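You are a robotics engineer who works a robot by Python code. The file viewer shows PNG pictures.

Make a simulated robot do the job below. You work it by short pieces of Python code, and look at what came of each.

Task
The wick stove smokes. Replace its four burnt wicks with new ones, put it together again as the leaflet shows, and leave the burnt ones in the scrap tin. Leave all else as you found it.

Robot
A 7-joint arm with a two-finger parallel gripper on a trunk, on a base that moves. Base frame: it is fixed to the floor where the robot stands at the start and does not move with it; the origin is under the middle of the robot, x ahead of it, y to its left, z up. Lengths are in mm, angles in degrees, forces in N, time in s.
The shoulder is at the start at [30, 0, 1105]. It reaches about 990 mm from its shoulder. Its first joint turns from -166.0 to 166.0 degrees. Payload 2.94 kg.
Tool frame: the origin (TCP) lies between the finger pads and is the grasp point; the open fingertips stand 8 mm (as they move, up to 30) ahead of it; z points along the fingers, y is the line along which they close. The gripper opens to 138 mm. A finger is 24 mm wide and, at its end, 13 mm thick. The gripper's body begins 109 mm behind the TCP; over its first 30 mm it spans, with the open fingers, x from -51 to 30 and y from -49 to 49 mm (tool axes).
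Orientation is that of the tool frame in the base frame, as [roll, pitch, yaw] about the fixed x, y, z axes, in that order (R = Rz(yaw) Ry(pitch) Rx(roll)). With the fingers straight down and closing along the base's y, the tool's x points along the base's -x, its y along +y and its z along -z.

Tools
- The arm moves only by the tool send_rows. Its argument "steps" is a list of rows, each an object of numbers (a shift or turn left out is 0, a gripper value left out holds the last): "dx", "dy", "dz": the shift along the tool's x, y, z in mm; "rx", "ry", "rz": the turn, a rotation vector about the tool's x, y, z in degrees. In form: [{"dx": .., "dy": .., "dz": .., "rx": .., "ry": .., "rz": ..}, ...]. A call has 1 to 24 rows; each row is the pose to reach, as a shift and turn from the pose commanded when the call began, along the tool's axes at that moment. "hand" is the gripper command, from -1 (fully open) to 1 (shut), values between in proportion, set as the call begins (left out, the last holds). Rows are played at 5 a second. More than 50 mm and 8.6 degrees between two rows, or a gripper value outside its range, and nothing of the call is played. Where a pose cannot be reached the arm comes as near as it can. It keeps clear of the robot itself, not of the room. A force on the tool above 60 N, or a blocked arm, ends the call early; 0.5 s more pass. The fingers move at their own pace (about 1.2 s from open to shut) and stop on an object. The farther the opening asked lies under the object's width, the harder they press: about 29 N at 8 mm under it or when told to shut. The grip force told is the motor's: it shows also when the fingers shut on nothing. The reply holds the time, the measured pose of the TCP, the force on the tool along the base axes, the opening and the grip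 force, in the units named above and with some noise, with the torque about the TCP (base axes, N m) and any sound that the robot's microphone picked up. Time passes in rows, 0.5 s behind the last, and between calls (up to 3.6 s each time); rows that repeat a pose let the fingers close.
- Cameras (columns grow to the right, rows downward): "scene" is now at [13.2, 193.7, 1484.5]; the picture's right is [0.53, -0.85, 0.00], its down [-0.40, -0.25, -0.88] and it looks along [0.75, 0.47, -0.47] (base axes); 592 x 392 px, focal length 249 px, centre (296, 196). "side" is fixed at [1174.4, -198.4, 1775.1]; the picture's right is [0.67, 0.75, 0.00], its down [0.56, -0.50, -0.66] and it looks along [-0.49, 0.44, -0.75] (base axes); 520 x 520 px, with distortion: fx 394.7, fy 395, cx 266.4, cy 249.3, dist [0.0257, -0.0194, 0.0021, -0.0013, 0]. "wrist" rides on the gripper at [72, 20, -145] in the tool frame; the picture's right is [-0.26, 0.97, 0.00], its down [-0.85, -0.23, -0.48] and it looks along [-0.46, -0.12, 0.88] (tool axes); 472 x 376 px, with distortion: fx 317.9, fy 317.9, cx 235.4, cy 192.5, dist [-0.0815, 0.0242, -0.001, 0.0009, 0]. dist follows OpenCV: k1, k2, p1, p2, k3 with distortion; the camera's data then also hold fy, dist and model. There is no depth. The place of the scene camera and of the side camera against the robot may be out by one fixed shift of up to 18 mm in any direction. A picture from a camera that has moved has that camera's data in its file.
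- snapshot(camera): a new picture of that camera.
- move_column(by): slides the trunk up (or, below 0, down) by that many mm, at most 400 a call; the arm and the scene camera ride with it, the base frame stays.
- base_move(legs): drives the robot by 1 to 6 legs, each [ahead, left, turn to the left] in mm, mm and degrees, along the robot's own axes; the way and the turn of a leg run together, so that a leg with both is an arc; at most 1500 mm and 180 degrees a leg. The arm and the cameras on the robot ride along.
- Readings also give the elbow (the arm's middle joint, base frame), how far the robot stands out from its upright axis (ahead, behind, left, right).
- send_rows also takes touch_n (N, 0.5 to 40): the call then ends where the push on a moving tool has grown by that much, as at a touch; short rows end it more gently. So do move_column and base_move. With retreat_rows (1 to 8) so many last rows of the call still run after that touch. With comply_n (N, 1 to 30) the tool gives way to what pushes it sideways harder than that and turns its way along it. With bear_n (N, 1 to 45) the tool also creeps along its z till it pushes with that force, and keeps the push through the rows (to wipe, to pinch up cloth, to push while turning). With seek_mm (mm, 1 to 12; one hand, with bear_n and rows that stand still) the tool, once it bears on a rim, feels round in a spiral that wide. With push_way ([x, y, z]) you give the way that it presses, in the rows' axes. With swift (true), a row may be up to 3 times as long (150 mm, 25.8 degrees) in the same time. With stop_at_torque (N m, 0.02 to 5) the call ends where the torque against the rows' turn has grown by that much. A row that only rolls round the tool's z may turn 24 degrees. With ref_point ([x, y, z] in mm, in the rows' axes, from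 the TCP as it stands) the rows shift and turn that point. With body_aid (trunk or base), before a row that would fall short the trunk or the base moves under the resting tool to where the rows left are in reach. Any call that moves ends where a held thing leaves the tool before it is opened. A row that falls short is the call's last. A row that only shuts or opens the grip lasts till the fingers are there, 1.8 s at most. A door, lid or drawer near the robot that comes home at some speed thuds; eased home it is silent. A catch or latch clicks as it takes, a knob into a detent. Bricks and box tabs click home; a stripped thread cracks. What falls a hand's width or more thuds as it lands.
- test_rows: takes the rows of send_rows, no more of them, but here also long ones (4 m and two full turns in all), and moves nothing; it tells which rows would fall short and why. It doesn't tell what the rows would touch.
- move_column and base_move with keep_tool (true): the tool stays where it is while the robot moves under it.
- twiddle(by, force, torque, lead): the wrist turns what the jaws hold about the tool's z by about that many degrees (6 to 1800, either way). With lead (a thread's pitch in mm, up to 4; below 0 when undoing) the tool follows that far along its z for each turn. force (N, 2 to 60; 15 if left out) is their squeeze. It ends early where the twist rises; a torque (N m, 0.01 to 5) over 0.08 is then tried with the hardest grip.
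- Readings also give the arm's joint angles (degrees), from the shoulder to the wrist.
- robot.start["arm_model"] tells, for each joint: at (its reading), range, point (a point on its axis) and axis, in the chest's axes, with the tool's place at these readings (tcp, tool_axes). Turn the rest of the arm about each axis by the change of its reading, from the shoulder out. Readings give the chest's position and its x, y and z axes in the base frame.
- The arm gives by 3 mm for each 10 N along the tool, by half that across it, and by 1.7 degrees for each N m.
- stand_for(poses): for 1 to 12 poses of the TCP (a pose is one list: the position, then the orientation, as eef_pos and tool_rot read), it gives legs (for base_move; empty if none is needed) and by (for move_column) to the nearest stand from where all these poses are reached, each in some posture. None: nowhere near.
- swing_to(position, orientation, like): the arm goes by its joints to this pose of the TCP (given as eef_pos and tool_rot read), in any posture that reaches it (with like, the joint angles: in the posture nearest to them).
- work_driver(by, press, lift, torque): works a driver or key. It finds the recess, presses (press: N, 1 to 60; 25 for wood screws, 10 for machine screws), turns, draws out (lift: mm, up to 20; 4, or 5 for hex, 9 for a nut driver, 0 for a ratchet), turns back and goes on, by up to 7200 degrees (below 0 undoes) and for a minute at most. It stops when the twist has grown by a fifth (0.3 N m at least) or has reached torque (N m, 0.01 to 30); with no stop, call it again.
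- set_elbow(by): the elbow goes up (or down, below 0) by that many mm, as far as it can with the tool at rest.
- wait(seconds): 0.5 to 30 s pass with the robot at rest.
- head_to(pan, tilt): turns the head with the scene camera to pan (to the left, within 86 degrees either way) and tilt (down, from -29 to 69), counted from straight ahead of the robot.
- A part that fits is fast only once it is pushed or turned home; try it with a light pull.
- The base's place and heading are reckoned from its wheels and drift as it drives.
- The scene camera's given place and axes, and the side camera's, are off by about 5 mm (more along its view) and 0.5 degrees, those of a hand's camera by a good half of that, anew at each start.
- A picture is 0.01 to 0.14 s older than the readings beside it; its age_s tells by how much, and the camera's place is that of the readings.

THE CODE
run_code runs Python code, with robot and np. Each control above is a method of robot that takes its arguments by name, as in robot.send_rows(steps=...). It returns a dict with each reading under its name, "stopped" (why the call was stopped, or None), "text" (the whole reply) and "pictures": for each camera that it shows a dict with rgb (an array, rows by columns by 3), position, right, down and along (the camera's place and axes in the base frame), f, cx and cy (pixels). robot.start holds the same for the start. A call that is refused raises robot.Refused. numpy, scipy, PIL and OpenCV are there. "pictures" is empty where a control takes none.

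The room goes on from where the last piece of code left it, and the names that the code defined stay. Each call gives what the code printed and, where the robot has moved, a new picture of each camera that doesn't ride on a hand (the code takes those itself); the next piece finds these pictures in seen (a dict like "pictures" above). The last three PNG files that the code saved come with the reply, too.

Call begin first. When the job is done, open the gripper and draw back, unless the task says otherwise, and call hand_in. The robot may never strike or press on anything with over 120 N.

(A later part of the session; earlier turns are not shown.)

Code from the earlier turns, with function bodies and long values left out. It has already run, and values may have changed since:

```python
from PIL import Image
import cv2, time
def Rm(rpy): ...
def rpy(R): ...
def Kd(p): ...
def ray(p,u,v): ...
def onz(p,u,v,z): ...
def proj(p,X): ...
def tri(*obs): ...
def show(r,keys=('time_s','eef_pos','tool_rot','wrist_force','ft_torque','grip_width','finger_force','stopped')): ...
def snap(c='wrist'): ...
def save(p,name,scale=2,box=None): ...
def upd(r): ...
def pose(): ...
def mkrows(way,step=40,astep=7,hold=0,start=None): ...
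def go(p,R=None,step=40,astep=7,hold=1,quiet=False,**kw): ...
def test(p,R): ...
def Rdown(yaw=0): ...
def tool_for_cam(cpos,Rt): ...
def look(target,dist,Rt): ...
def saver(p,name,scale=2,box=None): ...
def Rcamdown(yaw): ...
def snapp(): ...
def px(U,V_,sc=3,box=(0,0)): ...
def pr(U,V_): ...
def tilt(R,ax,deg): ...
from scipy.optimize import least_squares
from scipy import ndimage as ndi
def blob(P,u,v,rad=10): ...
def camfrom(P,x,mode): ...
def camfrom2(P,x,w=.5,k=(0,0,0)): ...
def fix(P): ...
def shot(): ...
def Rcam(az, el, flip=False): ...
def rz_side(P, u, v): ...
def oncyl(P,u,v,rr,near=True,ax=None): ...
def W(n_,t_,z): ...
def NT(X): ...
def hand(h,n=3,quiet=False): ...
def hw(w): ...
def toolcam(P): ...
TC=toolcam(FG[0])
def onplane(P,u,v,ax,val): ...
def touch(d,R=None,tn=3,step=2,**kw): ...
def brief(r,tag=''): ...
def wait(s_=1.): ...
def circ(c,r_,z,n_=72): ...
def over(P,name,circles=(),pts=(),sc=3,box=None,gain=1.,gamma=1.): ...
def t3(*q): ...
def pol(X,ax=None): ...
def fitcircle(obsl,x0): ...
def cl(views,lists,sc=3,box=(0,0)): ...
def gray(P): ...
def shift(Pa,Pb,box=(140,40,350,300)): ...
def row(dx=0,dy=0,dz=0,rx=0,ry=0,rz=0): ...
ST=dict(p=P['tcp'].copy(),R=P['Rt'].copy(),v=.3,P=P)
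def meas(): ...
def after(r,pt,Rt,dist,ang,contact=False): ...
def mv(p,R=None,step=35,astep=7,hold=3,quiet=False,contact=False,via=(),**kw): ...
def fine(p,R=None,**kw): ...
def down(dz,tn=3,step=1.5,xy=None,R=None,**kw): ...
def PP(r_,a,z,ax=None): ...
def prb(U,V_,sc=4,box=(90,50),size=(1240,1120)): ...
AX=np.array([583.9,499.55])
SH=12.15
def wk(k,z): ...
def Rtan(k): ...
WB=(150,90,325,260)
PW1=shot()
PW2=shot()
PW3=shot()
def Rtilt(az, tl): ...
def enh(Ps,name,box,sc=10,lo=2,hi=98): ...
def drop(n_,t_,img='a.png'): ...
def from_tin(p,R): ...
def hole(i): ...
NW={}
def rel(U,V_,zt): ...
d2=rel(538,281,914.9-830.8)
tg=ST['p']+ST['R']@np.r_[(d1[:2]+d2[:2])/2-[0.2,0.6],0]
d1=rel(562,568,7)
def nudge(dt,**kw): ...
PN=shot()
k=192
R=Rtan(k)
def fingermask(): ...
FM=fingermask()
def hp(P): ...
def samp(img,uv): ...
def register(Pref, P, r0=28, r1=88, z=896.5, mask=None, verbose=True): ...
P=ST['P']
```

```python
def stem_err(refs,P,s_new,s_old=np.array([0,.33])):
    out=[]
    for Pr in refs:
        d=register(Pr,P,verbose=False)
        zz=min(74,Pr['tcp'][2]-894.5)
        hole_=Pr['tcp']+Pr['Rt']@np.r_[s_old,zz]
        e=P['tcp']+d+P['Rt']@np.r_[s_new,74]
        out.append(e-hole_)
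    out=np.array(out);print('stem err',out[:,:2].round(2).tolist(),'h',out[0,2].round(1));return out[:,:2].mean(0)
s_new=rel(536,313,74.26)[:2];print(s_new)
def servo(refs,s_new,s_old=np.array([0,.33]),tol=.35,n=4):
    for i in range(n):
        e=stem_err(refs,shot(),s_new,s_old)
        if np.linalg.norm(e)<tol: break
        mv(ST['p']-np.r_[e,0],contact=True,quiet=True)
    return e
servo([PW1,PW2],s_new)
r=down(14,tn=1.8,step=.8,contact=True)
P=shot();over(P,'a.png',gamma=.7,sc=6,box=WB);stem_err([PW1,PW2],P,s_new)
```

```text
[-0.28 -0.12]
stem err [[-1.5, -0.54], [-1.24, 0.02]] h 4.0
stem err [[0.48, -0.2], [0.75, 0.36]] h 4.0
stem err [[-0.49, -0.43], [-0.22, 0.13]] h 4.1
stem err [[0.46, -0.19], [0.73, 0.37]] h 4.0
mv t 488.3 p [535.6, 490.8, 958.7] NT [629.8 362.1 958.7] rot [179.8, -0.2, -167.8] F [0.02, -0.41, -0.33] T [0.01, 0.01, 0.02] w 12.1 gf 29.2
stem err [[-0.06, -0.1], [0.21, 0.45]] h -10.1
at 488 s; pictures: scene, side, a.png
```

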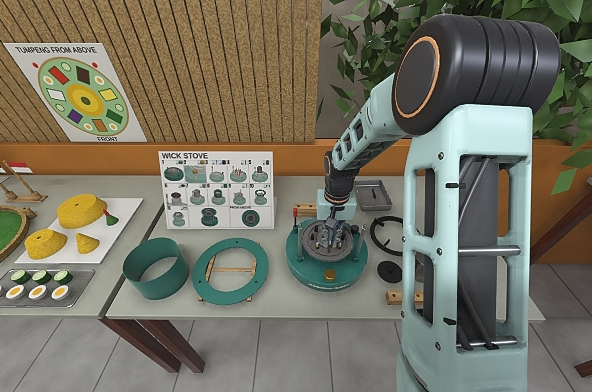

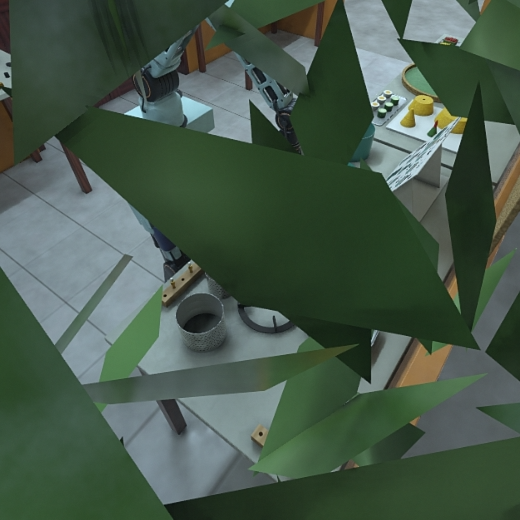

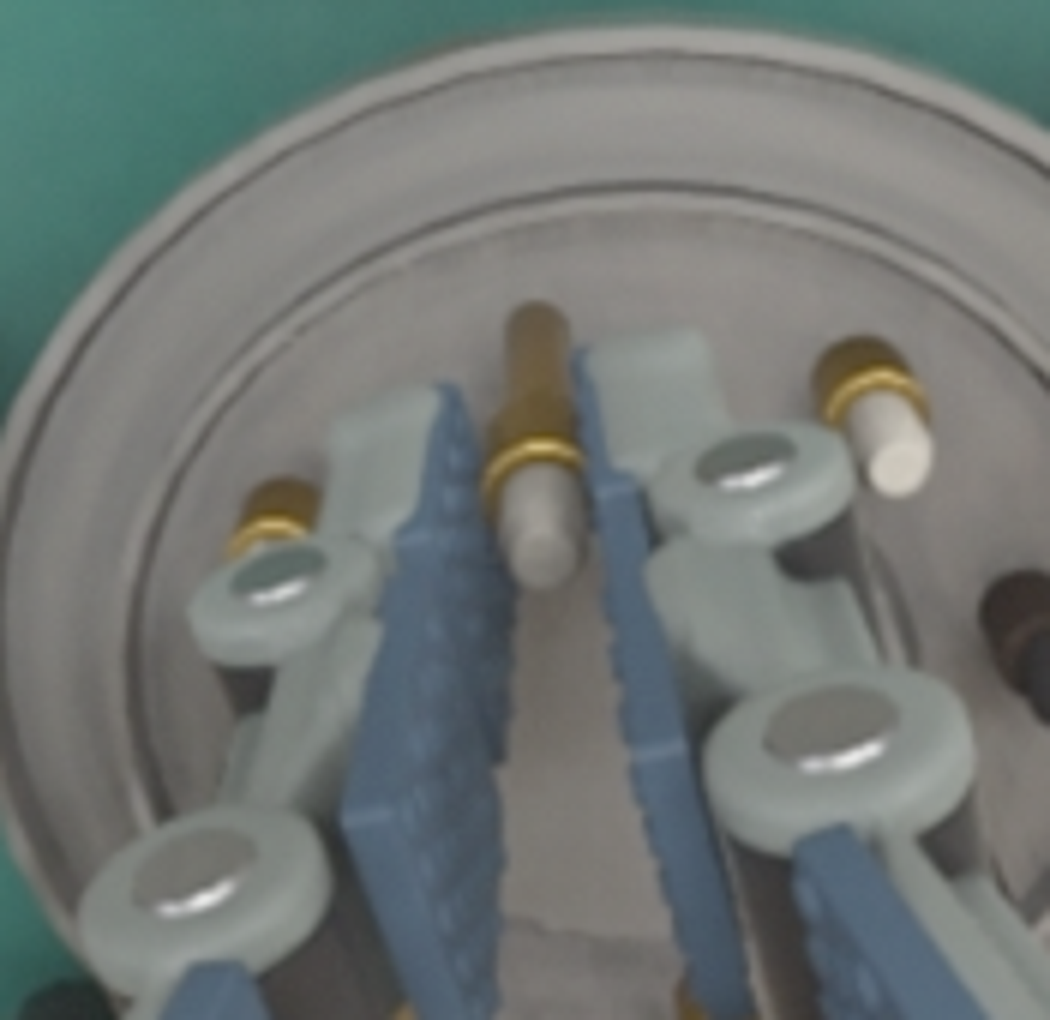

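```python
r=down(ST['p'][2]-932,tn=3,step=2,contact=True)
r=down(8,tn=3,step=.6,contact=True)
P=shot();stem_err([PW1],P,s_new);over(P,'a.png',gamma=.7,sc=6,box=WB)
```

```text
mv t 491.9 p [534.9, 488.2, 932.6] NT [628.5 359.8 932.6] rot [179.8, -0.2, -167.8] F [0.69, 0.42, 0.17] T [-0.01, 0.0, -0.02] w 12.1 gf 28.7
mv t 494.7 p [536.0, 489.5, 927.3] NT [629.9 360.8 927.3] rot [179.8, -0.2, -167.8] F [-0.3, 0.2, 0.0] T [0.01, 0.03, 0.01] w 12.1 gf 29.0
   > stopped in row 11: the force on the tool changed by as much as was asked; the commanded pose now lies on the row's line, as far along as the tool got
stem err [[0.09, -0.38]] h -42.2
at 495 s; pictures: scene, side, a.png
```

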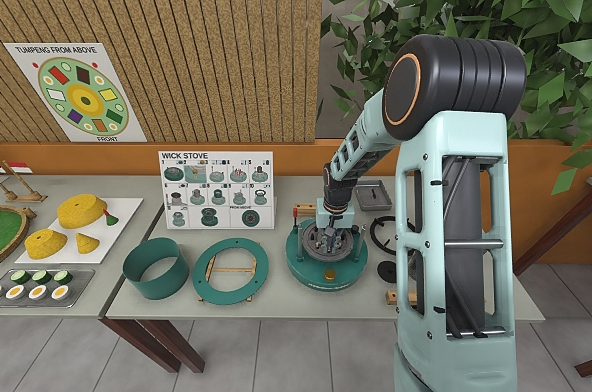

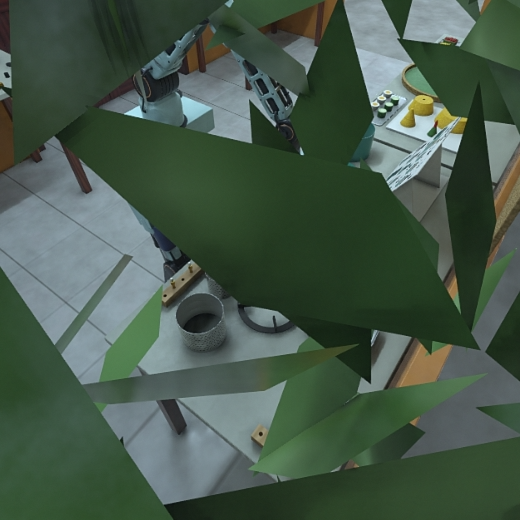

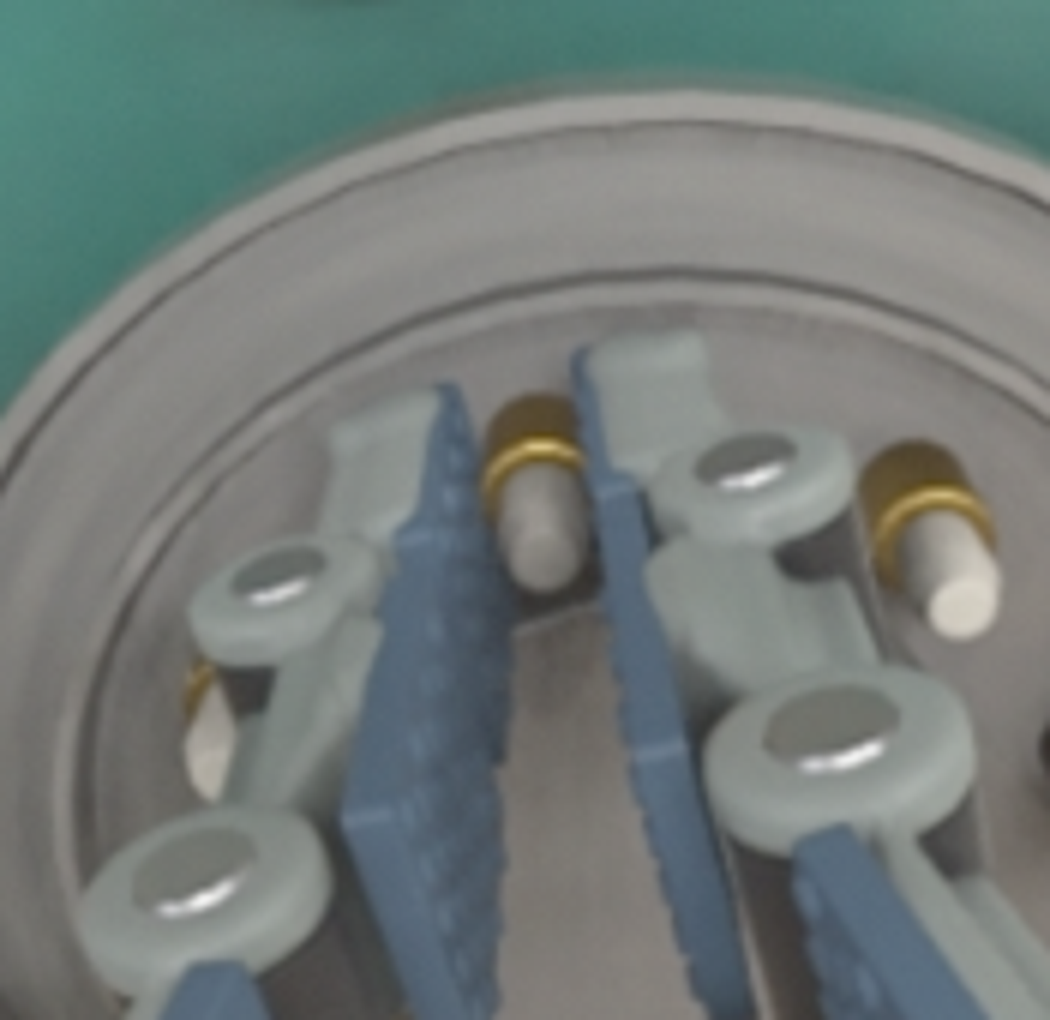

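```python
hand(hw(20),4,quiet=True)
over(shot(),'a.png',gamma=.7,sc=4,box=WB)
mv(ST['p']+[0,0,45],step=6,quiet=True)
def approach_old(k,via=()):
    R=Rtan(k)
    fine(wk(k,962),R,step=20,via=via)
    r=down(ST['p'][2]-928,tn=2.5,xy=wk(k,0)[:2],step=2)
    P=shot();over(P,'b.png',gamma=.7,sc=6,box=WB);return r
k=282
approach_old(k,via=[(wk(k,985),Rtan(k))])
```

```text
fine t 502.7 p [593.5, 450.1, 961.7] NT [677.4 309.8 961.7] rot [180.0, 0.1, -77.6] F [-0.06, 0.35, 0.09] T [0.02, 0.03, -0.03] w 19.7 gf 0.0
     est [594.26 450.56 961.71] blend [594.1  450.16 961.34]
mv t 506.9 p [593.5, 451.6, 928.7] NT [677.7 311.3 928.7] rot [179.9, 0.1, -77.6] F [0.18, -0.22, -0.41] T [-0.01, 0.0, -0.01] w 19.7 gf 0.1
at 507 s; pictures: scene, side, a.png, b.png
```

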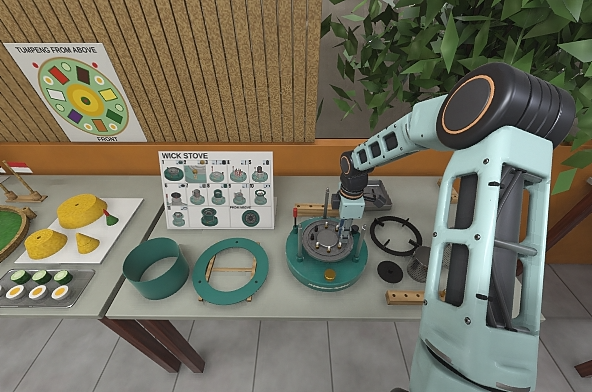

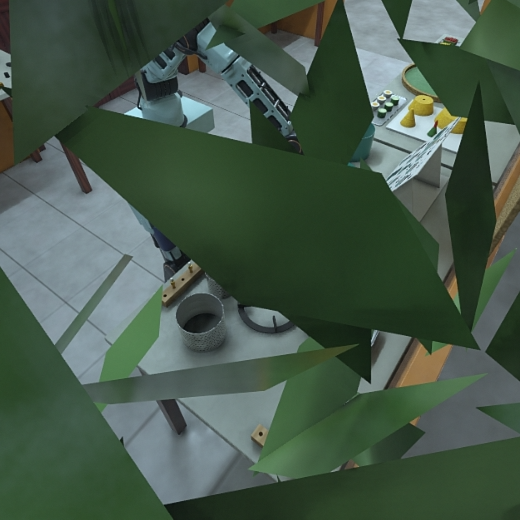

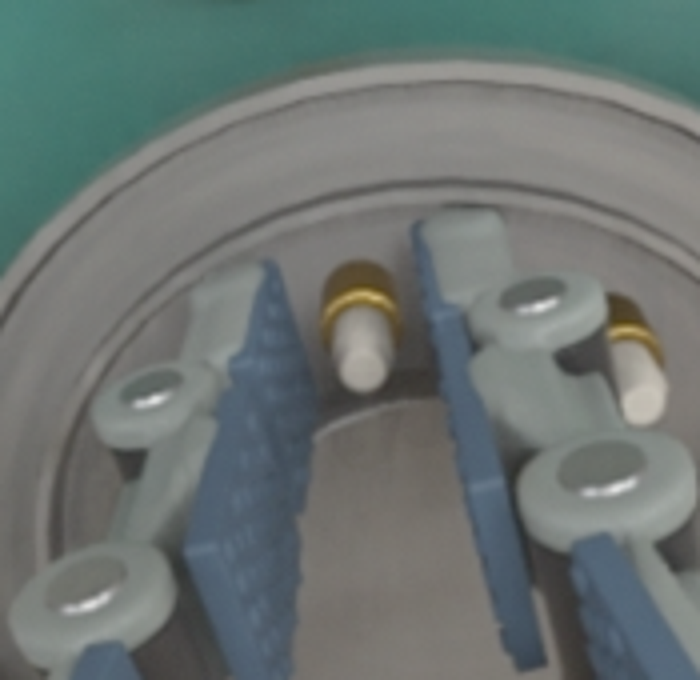

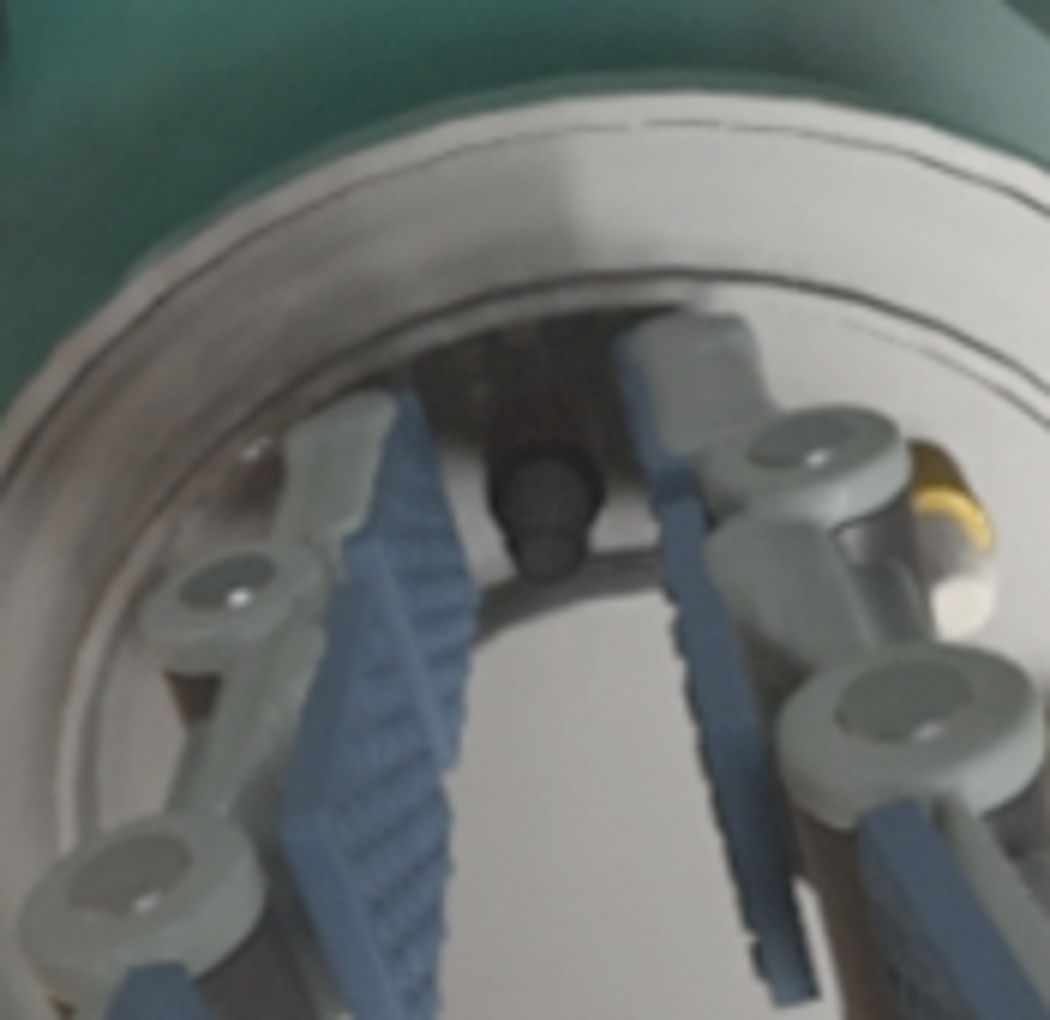

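```python
REF={}
def pull_old(k):
    P0=shot()
    r=hand(1,5);P1=shot()
    assert 10.5<r['grip_width']<13.5
    r=mv(ST['p']+[0,0,36],step=3,touch_n=5,contact=True);assert not r['stopped'];P2=shot()
    r=mv(ST['p']+[0,0,25],step=5,contact=True);P3=shot()
    REF[k]=(P0,P1,P2,P3)
    M=Image.new('RGB',(1400,680))
    M.paste(over(P1,None,gamma=.7,sc=4,box=WB),(0,0));M.paste(over(P3,None,gamma=.7,sc=4,box=WB),(700,0));M.save('a.png')
    mv(wk(k,1130),quiet=True)
def to_tin(n_,t_):
    mv(W(700,150,1110),Rtilt(SH-4,20),via=[(W(660,300,1130),Rdown(SH))],quiet=True,step=28)
    drop(n_,t_,'b.png')
pull_old(282)
to_tin(1025,150)
```

```text
hand t 508.5 p [593.6, 451.4, 928.6] NT [677.8 311.  928.6] rot [179.8, -0.2, -77.6] F [-0.12, 0.07, 0.01] T [-0.01, -0.01, 0.05] w 12.1 gf 28.8
mv t 511.7 p [594.8, 451.8, 963.4] NT [679.  311.2 963.4] rot [179.8, -0.2, -77.6] F [-0.05, 0.25, -0.14] T [-0.01, 0.0, 0.02] w 12.1 gf 28.9
mv t 513.4 p [594.7, 452.3, 989.3] NT [679.  311.7 989.3] rot [179.8, -0.2, -77.6] F [-0.02, -0.34, -0.2] T [-0.01, 0.02, 0.01] w 12.1 gf 29.5
mv t 526.7 p [916.4, 363.2, 862.0] NT [973.6 154.5 862. ] rot [-179.6, 41.9, -171.5] F [0.16, -0.15, 0.06] T [0.03, 0.01, 0.02] w 12.1 gf 28.7
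hand t 528.1 p [916.4, 363.2, 862.0] NT [973.6 154.5 862. ] rot [-179.6, 41.9, -171.5] F [-0.11, -0.13, -0.34] T [0.02, -0.04, 0.0] w 23.3 gf 0.1
at 530 s; pictures: scene, side, a.png, b.png
```

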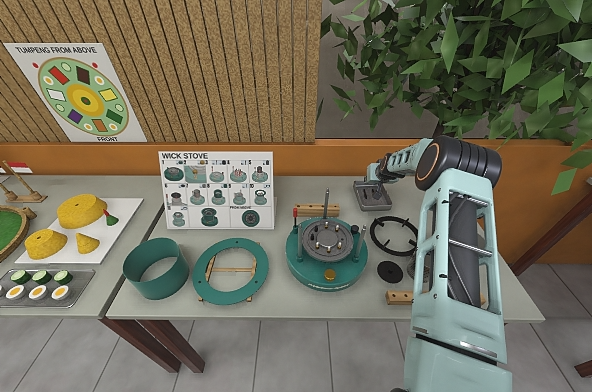

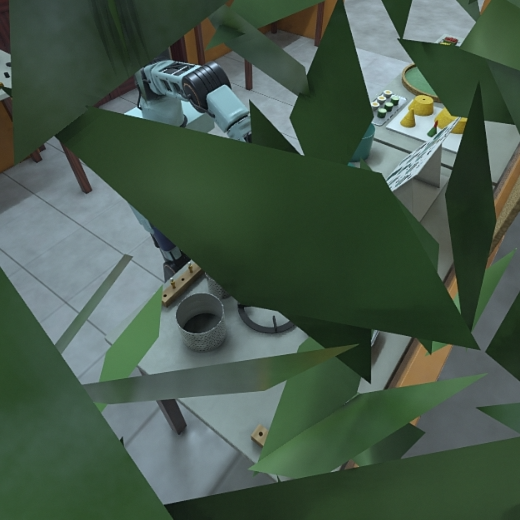

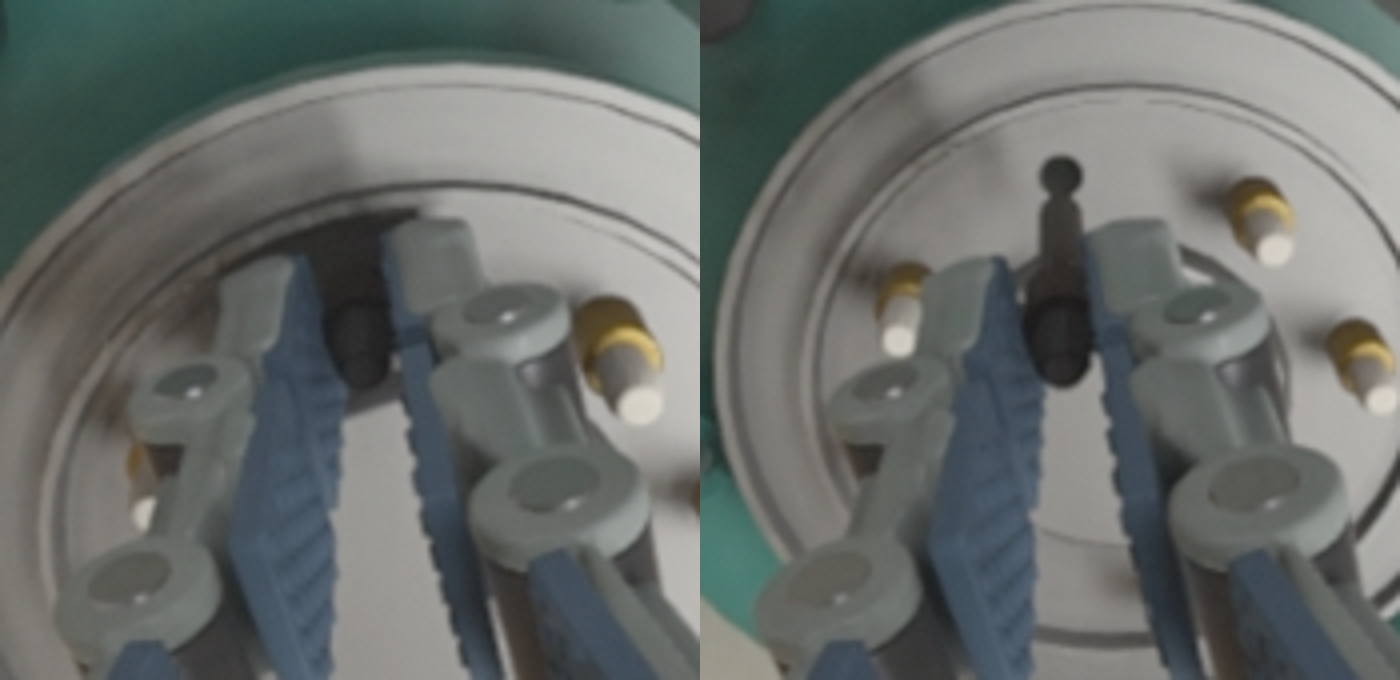

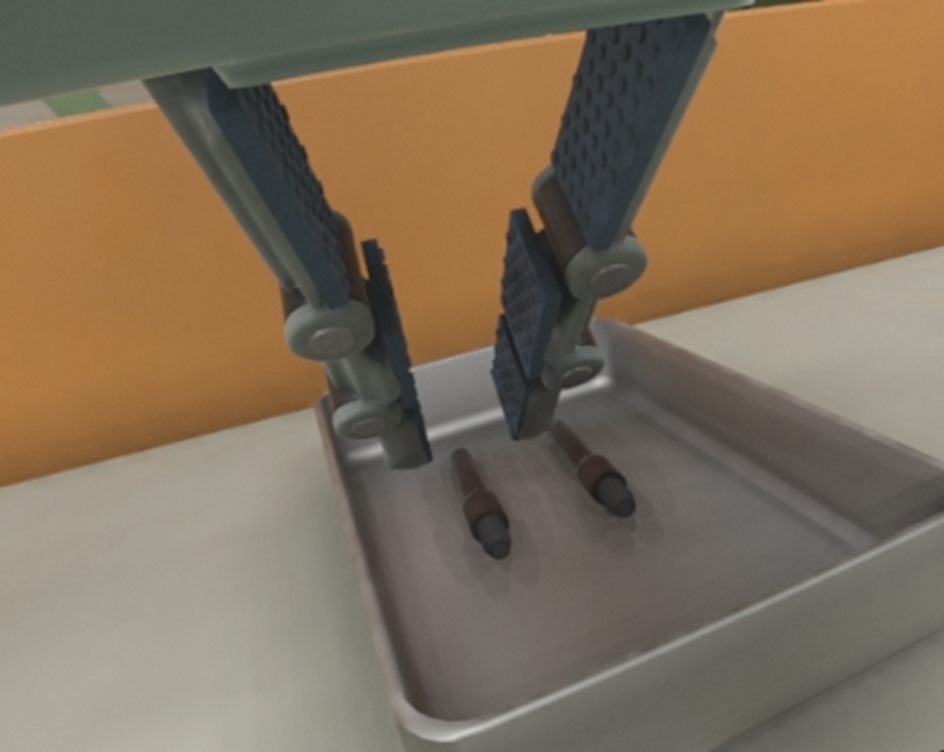

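```python
def approach_new(i,R):
    hand(hw(20),3,quiet=True)
    xy=NW[i][:2]+[1.3,1.0]
    mv(np.r_[xy,1020],R,via=[(W(720,110,1050),Rtilt(SH-4,15))],quiet=True)
    fine(np.r_[xy,915],R,step=25)
    r=down(ST['p'][2]-880.3,tn=2.5,xy=xy,step=2)
    over(shot(),'a.png',gamma=.8,sc=6,box=WB)
approach_new(4,Rdown(SH+90))
```

```text
fine t 538.8 p [488.2, 172.4, 914.5] NT [514.1  61.8 914.5] rot [-179.9, 0.1, -78.0] F [0.14, 0.21, 0.19] T [0.02, -0.01, 0.02] w 19.4 gf 0.1
     est [489.46 173.09 914.68] blend [488.93 171.95 914.16]
mv t 543.2 p [487.8, 173.3, 879.9] NT [513.9  62.7 879.9] rot [-179.9, 0.1, -78.0] F [0.27, -0.07, -0.25] T [-0.03, -0.02, 0.0] w 19.4 gf 0.1
at 543 s; pictures: scene, side, a.png
```

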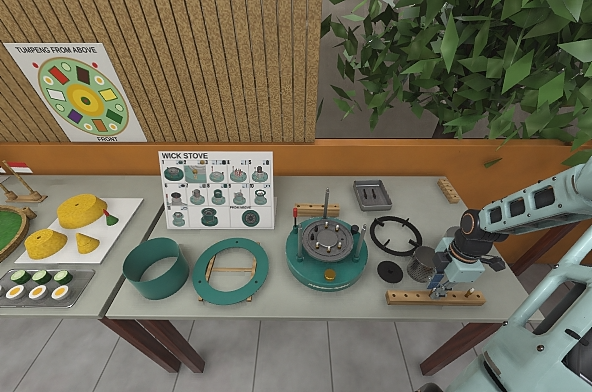

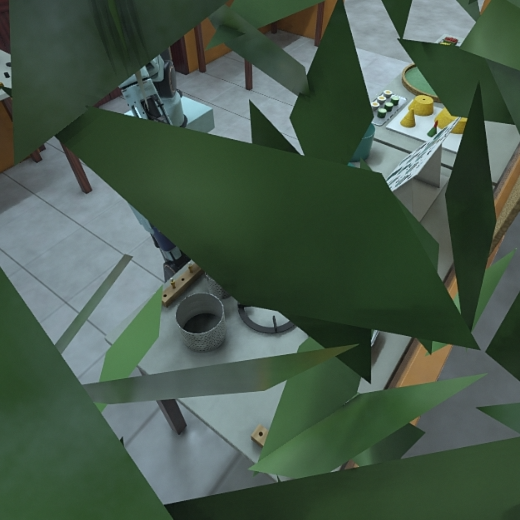

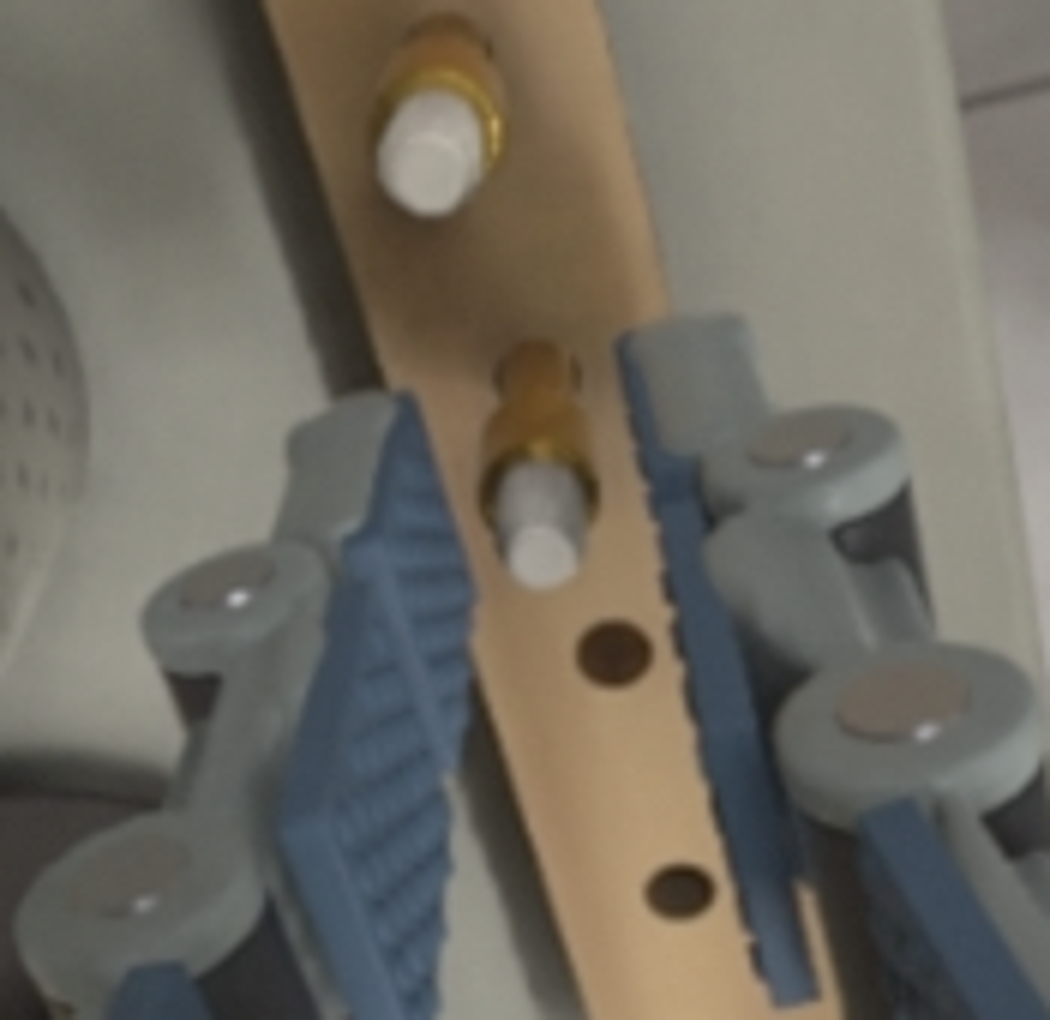

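```python
def take_new(k,via=()):
    r=hand(1,5);assert 10.5<r['grip_width']<13.5
    r=mv(ST['p']+[0,0,40],step=3,touch_n=4,contact=True);assert not r['stopped']
    R=Rtan(k)
    mv(ST['p']*[1,1,0]+[0,0,1130],quiet=True)
    mv(wk(k,1130),R,via=via,quiet=True)
    fine(wk(k,990),R)
    P=shot();over(P,'a.png',gamma=.7,sc=6,box=WB);over(REF[k][3],'b.png',gamma=.7,sc=6,box=WB)
    return P
Pn=take_new(282)
```

```text
hand t 544.8 p [487.8, 173.3, 879.9] NT [513.9  62.7 879.9] rot [-179.9, 0.1, -77.5] F [0.07, -0.01, 0.17] T [0.01, -0.04, 0.0] w 12.2 gf 28.5
mv t 548.4 p [487.3, 174.8, 919.4] NT [513.7  64.3 919.4] rot [-179.9, 0.1, -77.5] F [-0.05, -0.2, 0.27] T [0.0, -0.04, -0.02] w 12.2 gf 29.1
fine t 555.2 p [593.3, 450.3, 990.0] NT [677.2 310.  990. ] rot [-179.9, 0.0, -78.0] F [0.65, 0.36, -0.56] T [0.0, -0.01, -0.02] w 12.2 gf 28.6
     est [594.27 450.63 990.03] blend [594.1  450.29 990.08]
at 555 s; pictures: scene, side, a.png, b.png
```

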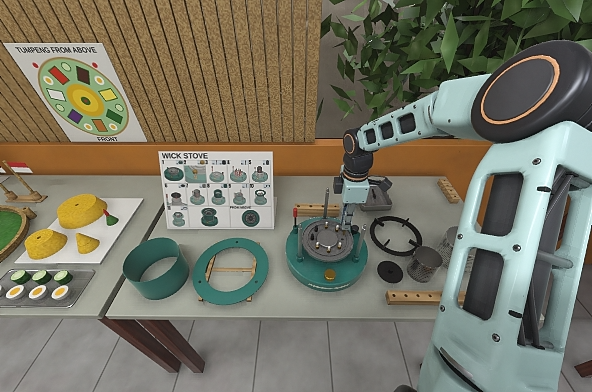

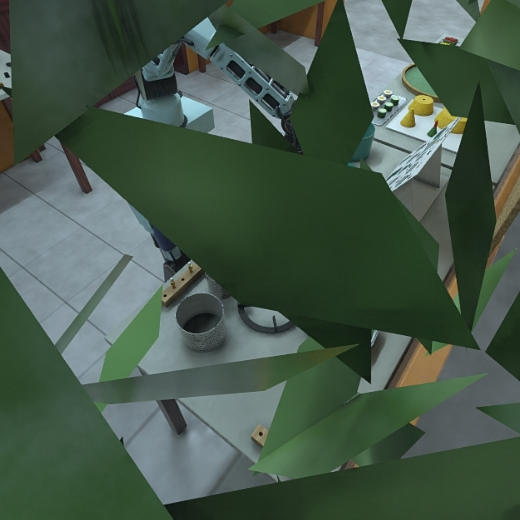

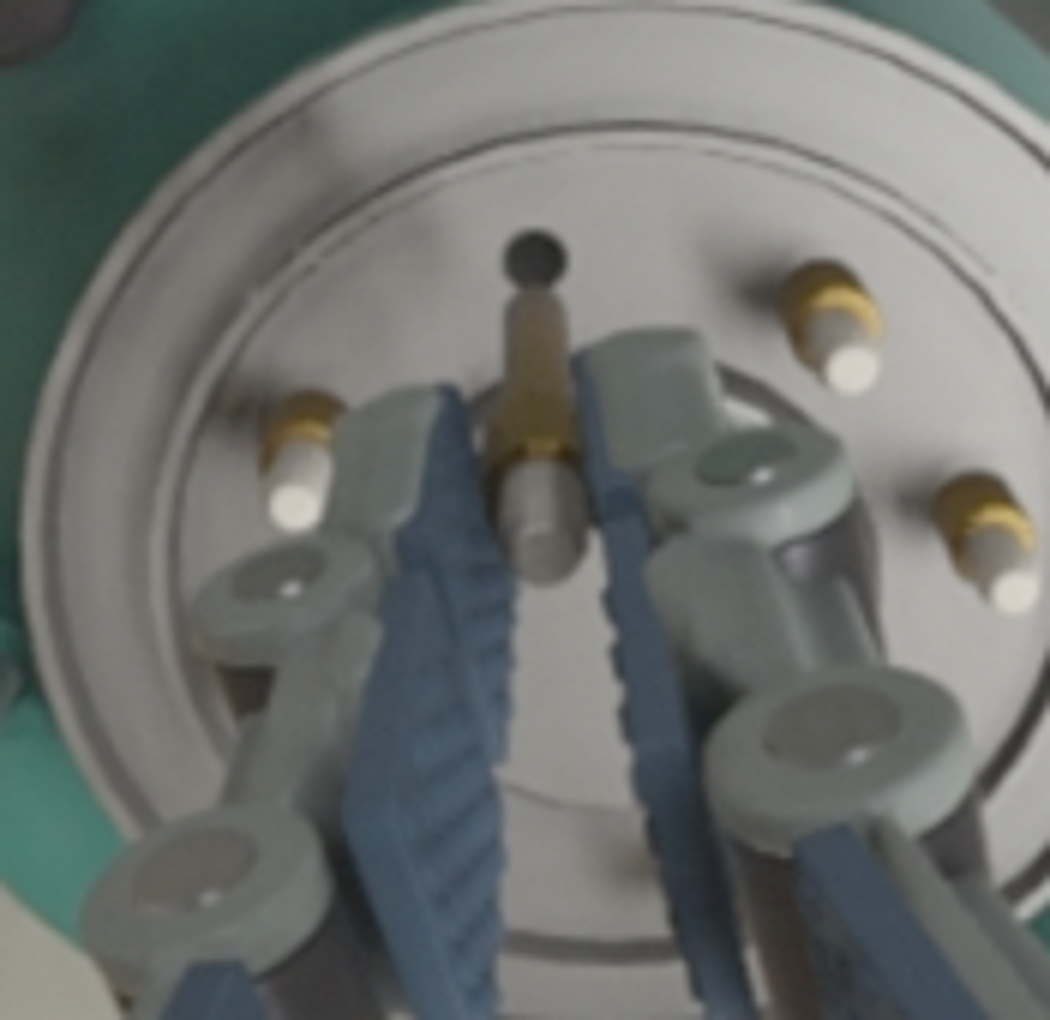

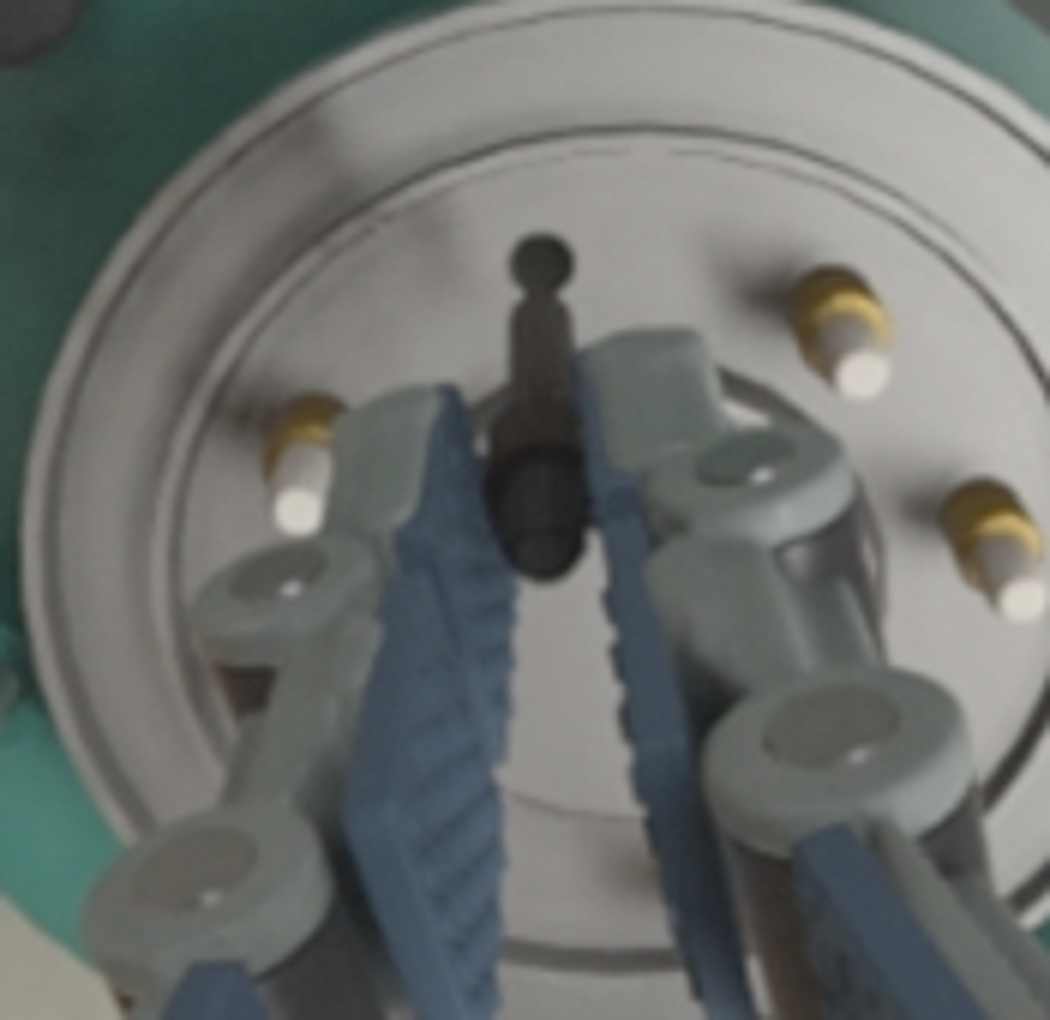

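```python
def insert(k,pn,po,ph=None):
    s_new=rel(*pn,74.26)[:2];s_old=rel(*po,74.26)[:2];refs=[REF[k][1],REF[k][2]]
    print('s',s_new,s_old)
    if ph: print('hole in tool',rel(*ph,ST['p'][2]-894.3))
    e=stem_err(refs,shot(),s_new,s_old)
    mv(np.r_[ST['p'][:2]-e*.8,972.5],step=4,contact=True,quiet=True)
    for i in range(3):
        e=stem_err(refs,shot(),s_new,s_old)
        if np.linalg.norm(e)<.45: break
        mv(ST['p']-np.r_[e*.7,0],contact=True,quiet=True)
    r=down(14,tn=1.8,step=.8,contact=True)
    if r['stopped']:
        over(shot(),'a.png',gamma=.7,sc=6,box=WB);stem_err(refs,shot(),s_new,s_old);return False
    r=down(ST['p'][2]-932,tn=3,step=2,contact=True)
    if r['stopped']:
        over(shot(),'a.png',gamma=.7,sc=6,box=WB);return False
    r=down(8,tn=3,step=.6,contact=True)
    stem_err(refs[:1],shot(),s_new,s_old)
    hand(hw(20),4,quiet=True)
    over(shot(),'a.png',gamma=.7,sc=4,box=WB)
    mv(ST['p']+[0,0,45],step=6,quiet=True)
    return True
ok=insert(282,(536,311),(541,316),(535,259));print(ok)
if ok:
    k=57
    approach_old(k,via=[(wk(k,985),Rtan(k))])
```

```text
s [-0.03 -0.05] [-0.8   0.37]
hole in tool [-0.27 -0.2  95.73]
stem err [[-0.31, -0.79], [-0.78, -0.42]] h 21.5
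stem err [[-0.27, -0.08], [-0.74, 0.29]] h 2.4
stem err [[0.68, -0.99], [0.2, -0.62]] h 2.7
stem err [[0.43, 0.01], [-0.06, 0.39]] h 2.7
mv t 563.1 p [595.1, 451.3, 956.9] NT [679.2 310.6 956.9] rot [-179.9, 0.0, -78.0] F [-0.36, 0.08, -0.09] T [-0.02, -0.02, -0.03] w 12.2 gf 29.0
mv t 566.7 p [592.8, 452.3, 931.2] NT [677.2 312.1 931.2] rot [-179.9, 0.0, -78.0] F [-0.13, -0.15, -0.04] T [0.0, 0.01, 0.02] w 12.2 gf 28.4
mv t 569.7 p [594.2, 452.5, 927.1] NT [678.6 312.  927.1] rot [-179.9, 0.0, -78.0] F [0.7, 0.0, 1.3] T [0.05, -0.03, -0.01] w 12.2 gf 29.1
   > stopped in row 13: the force on the tool changed by as much as was asked; the commanded pose now lies on the row's line, as far along as the tool got
stem err [[0.8, 0.13]] h -42.3
True
fine t 576.8 p [610.0, 541.5, 961.0] NT [713.4 395.4 961. ] rot [179.9, -0.2, -122.5] F [0.24, 0.34, -0.21] T [0.0, -0.02, -0.02] w 19.7 gf 0.1
     est [611.03 541.38 961.49] blend [611.2  541.37 960.71]
mv t 581.0 p [611.2, 542.6, 927.5] NT [714.8 396.2 927.5] rot [179.9, -0.2, -122.5] F [0.59, -0.18, 2.52] T [0.0, 0.0, 0.0] w 19.7 gf 0.2
   > stopped in row 19: the force on the tool changed by as much as was asked; the commanded pose now lies on the row's line, as far along as the tool got
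at 581 s; pictures: scene, side, a.png, b.png
```

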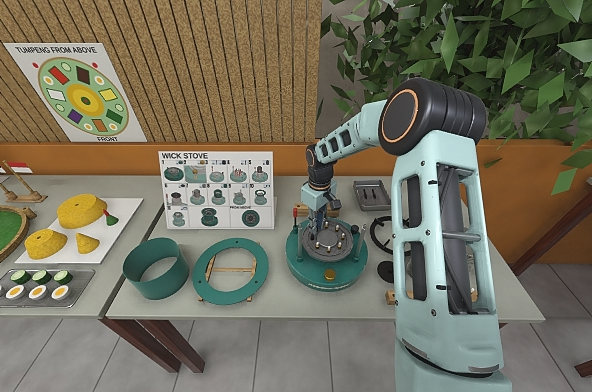

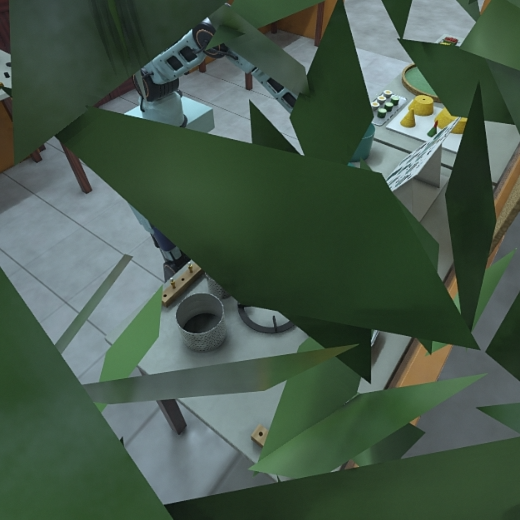

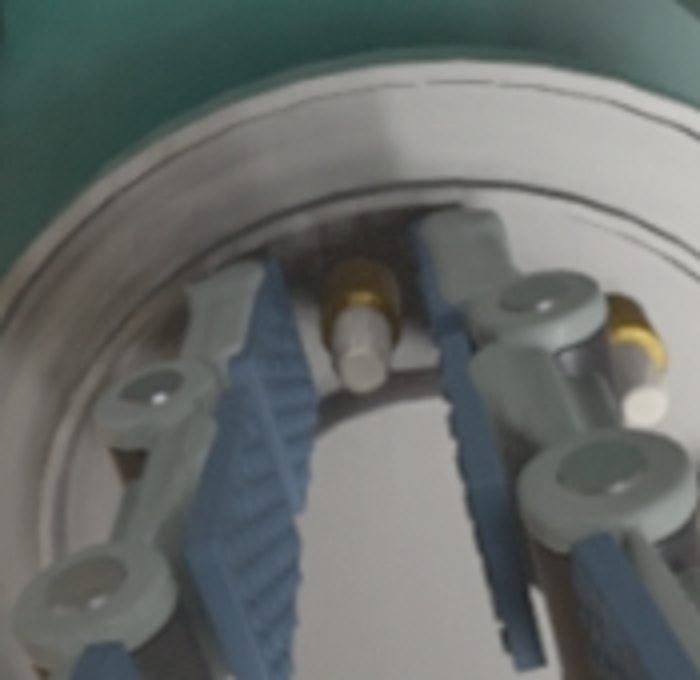

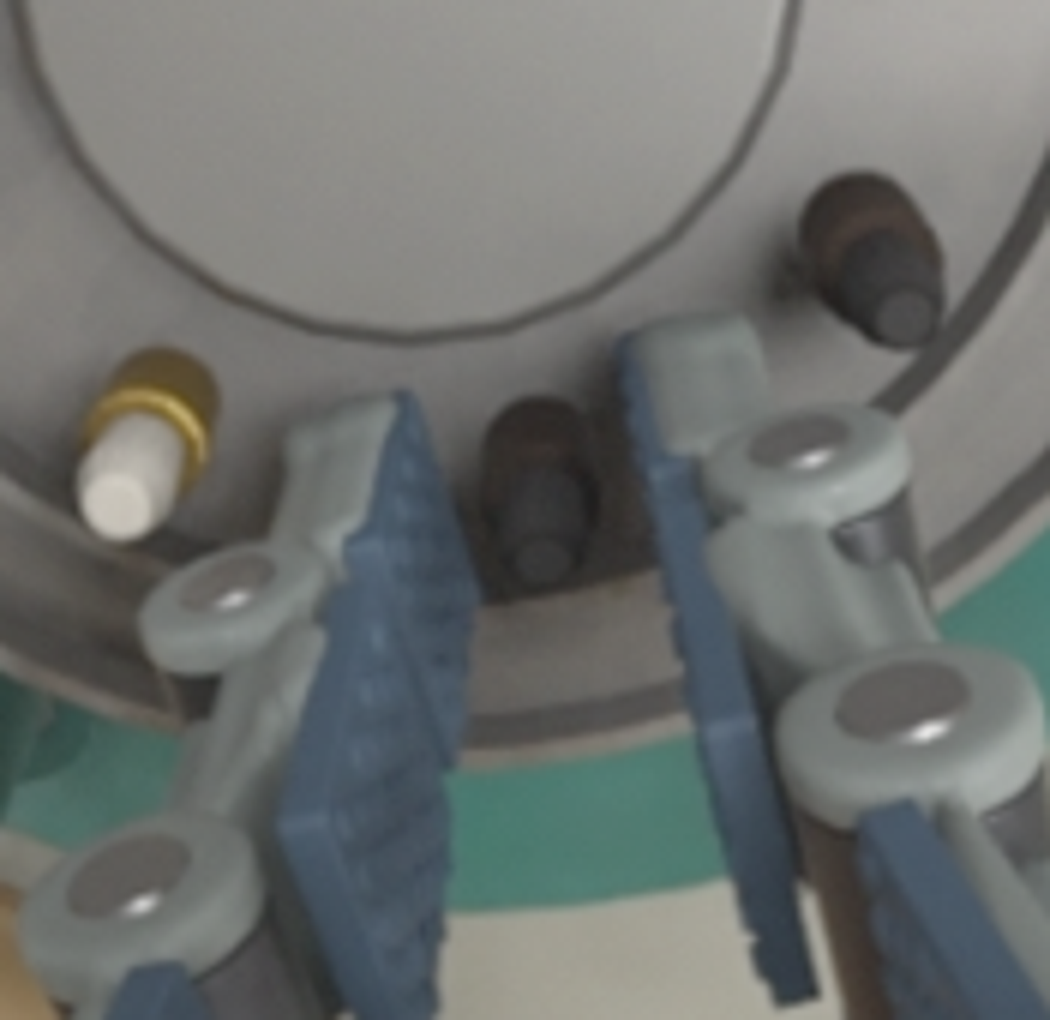

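```python
r=mv(ST['p']+[0,0,1.2],contact=True)
pull_old(57)
to_tin(985,95)
```

```text
mv t 581.9 p [610.7, 543.0, 929.2] NT [714.4 396.7 929.2] rot [179.9, -0.2, -122.5] F [0.16, 0.09, 0.36] T [0.0, -0.01, 0.02] w 19.7 gf 0.1
hand t 583.5 p [610.7, 542.9, 929.2] NT [714.4 396.6 929.2] rot [179.9, -0.2, -122.5] F [-0.04, -0.03, -0.07] T [0.01, -0.04, 0.01] w 12.1 gf 28.7
mv t 586.7 p [611.8, 543.0, 966.1] NT [715.5 396.5 966.1] rot [179.9, -0.2, -122.5] F [0.25, 0.3, -0.16] T [-0.03, 0.03, 0.01] w 12.1 gf 29.4
mv t 588.4 p [612.5, 540.9, 990.4] NT [715.7 394.3 990.4] rot [179.9, -0.2, -122.5] F [0.12, 0.11, -0.17] T [0.01, -0.02, 0.0] w 12.1 gf 29.2
mv t 600.1 p [891.0, 303.7, 862.1] NT [935.8 102.  862.1] rot [179.9, 41.8, -171.9] F [0.1, 0.2, -0.58] T [0.01, 0.02, -0.01] w 12.1 gf 29.2
hand t 601.5 p [891.0, 303.7, 862.1] NT [935.8 102.  862.1] rot [-179.9, 42.4, -171.8] F [-0.01, 0.2, 0.25] T [0.01, -0.01, -0.04] w 23.6 gf 0.0
at 603 s; pictures: scene, side, a.png, b.png
```

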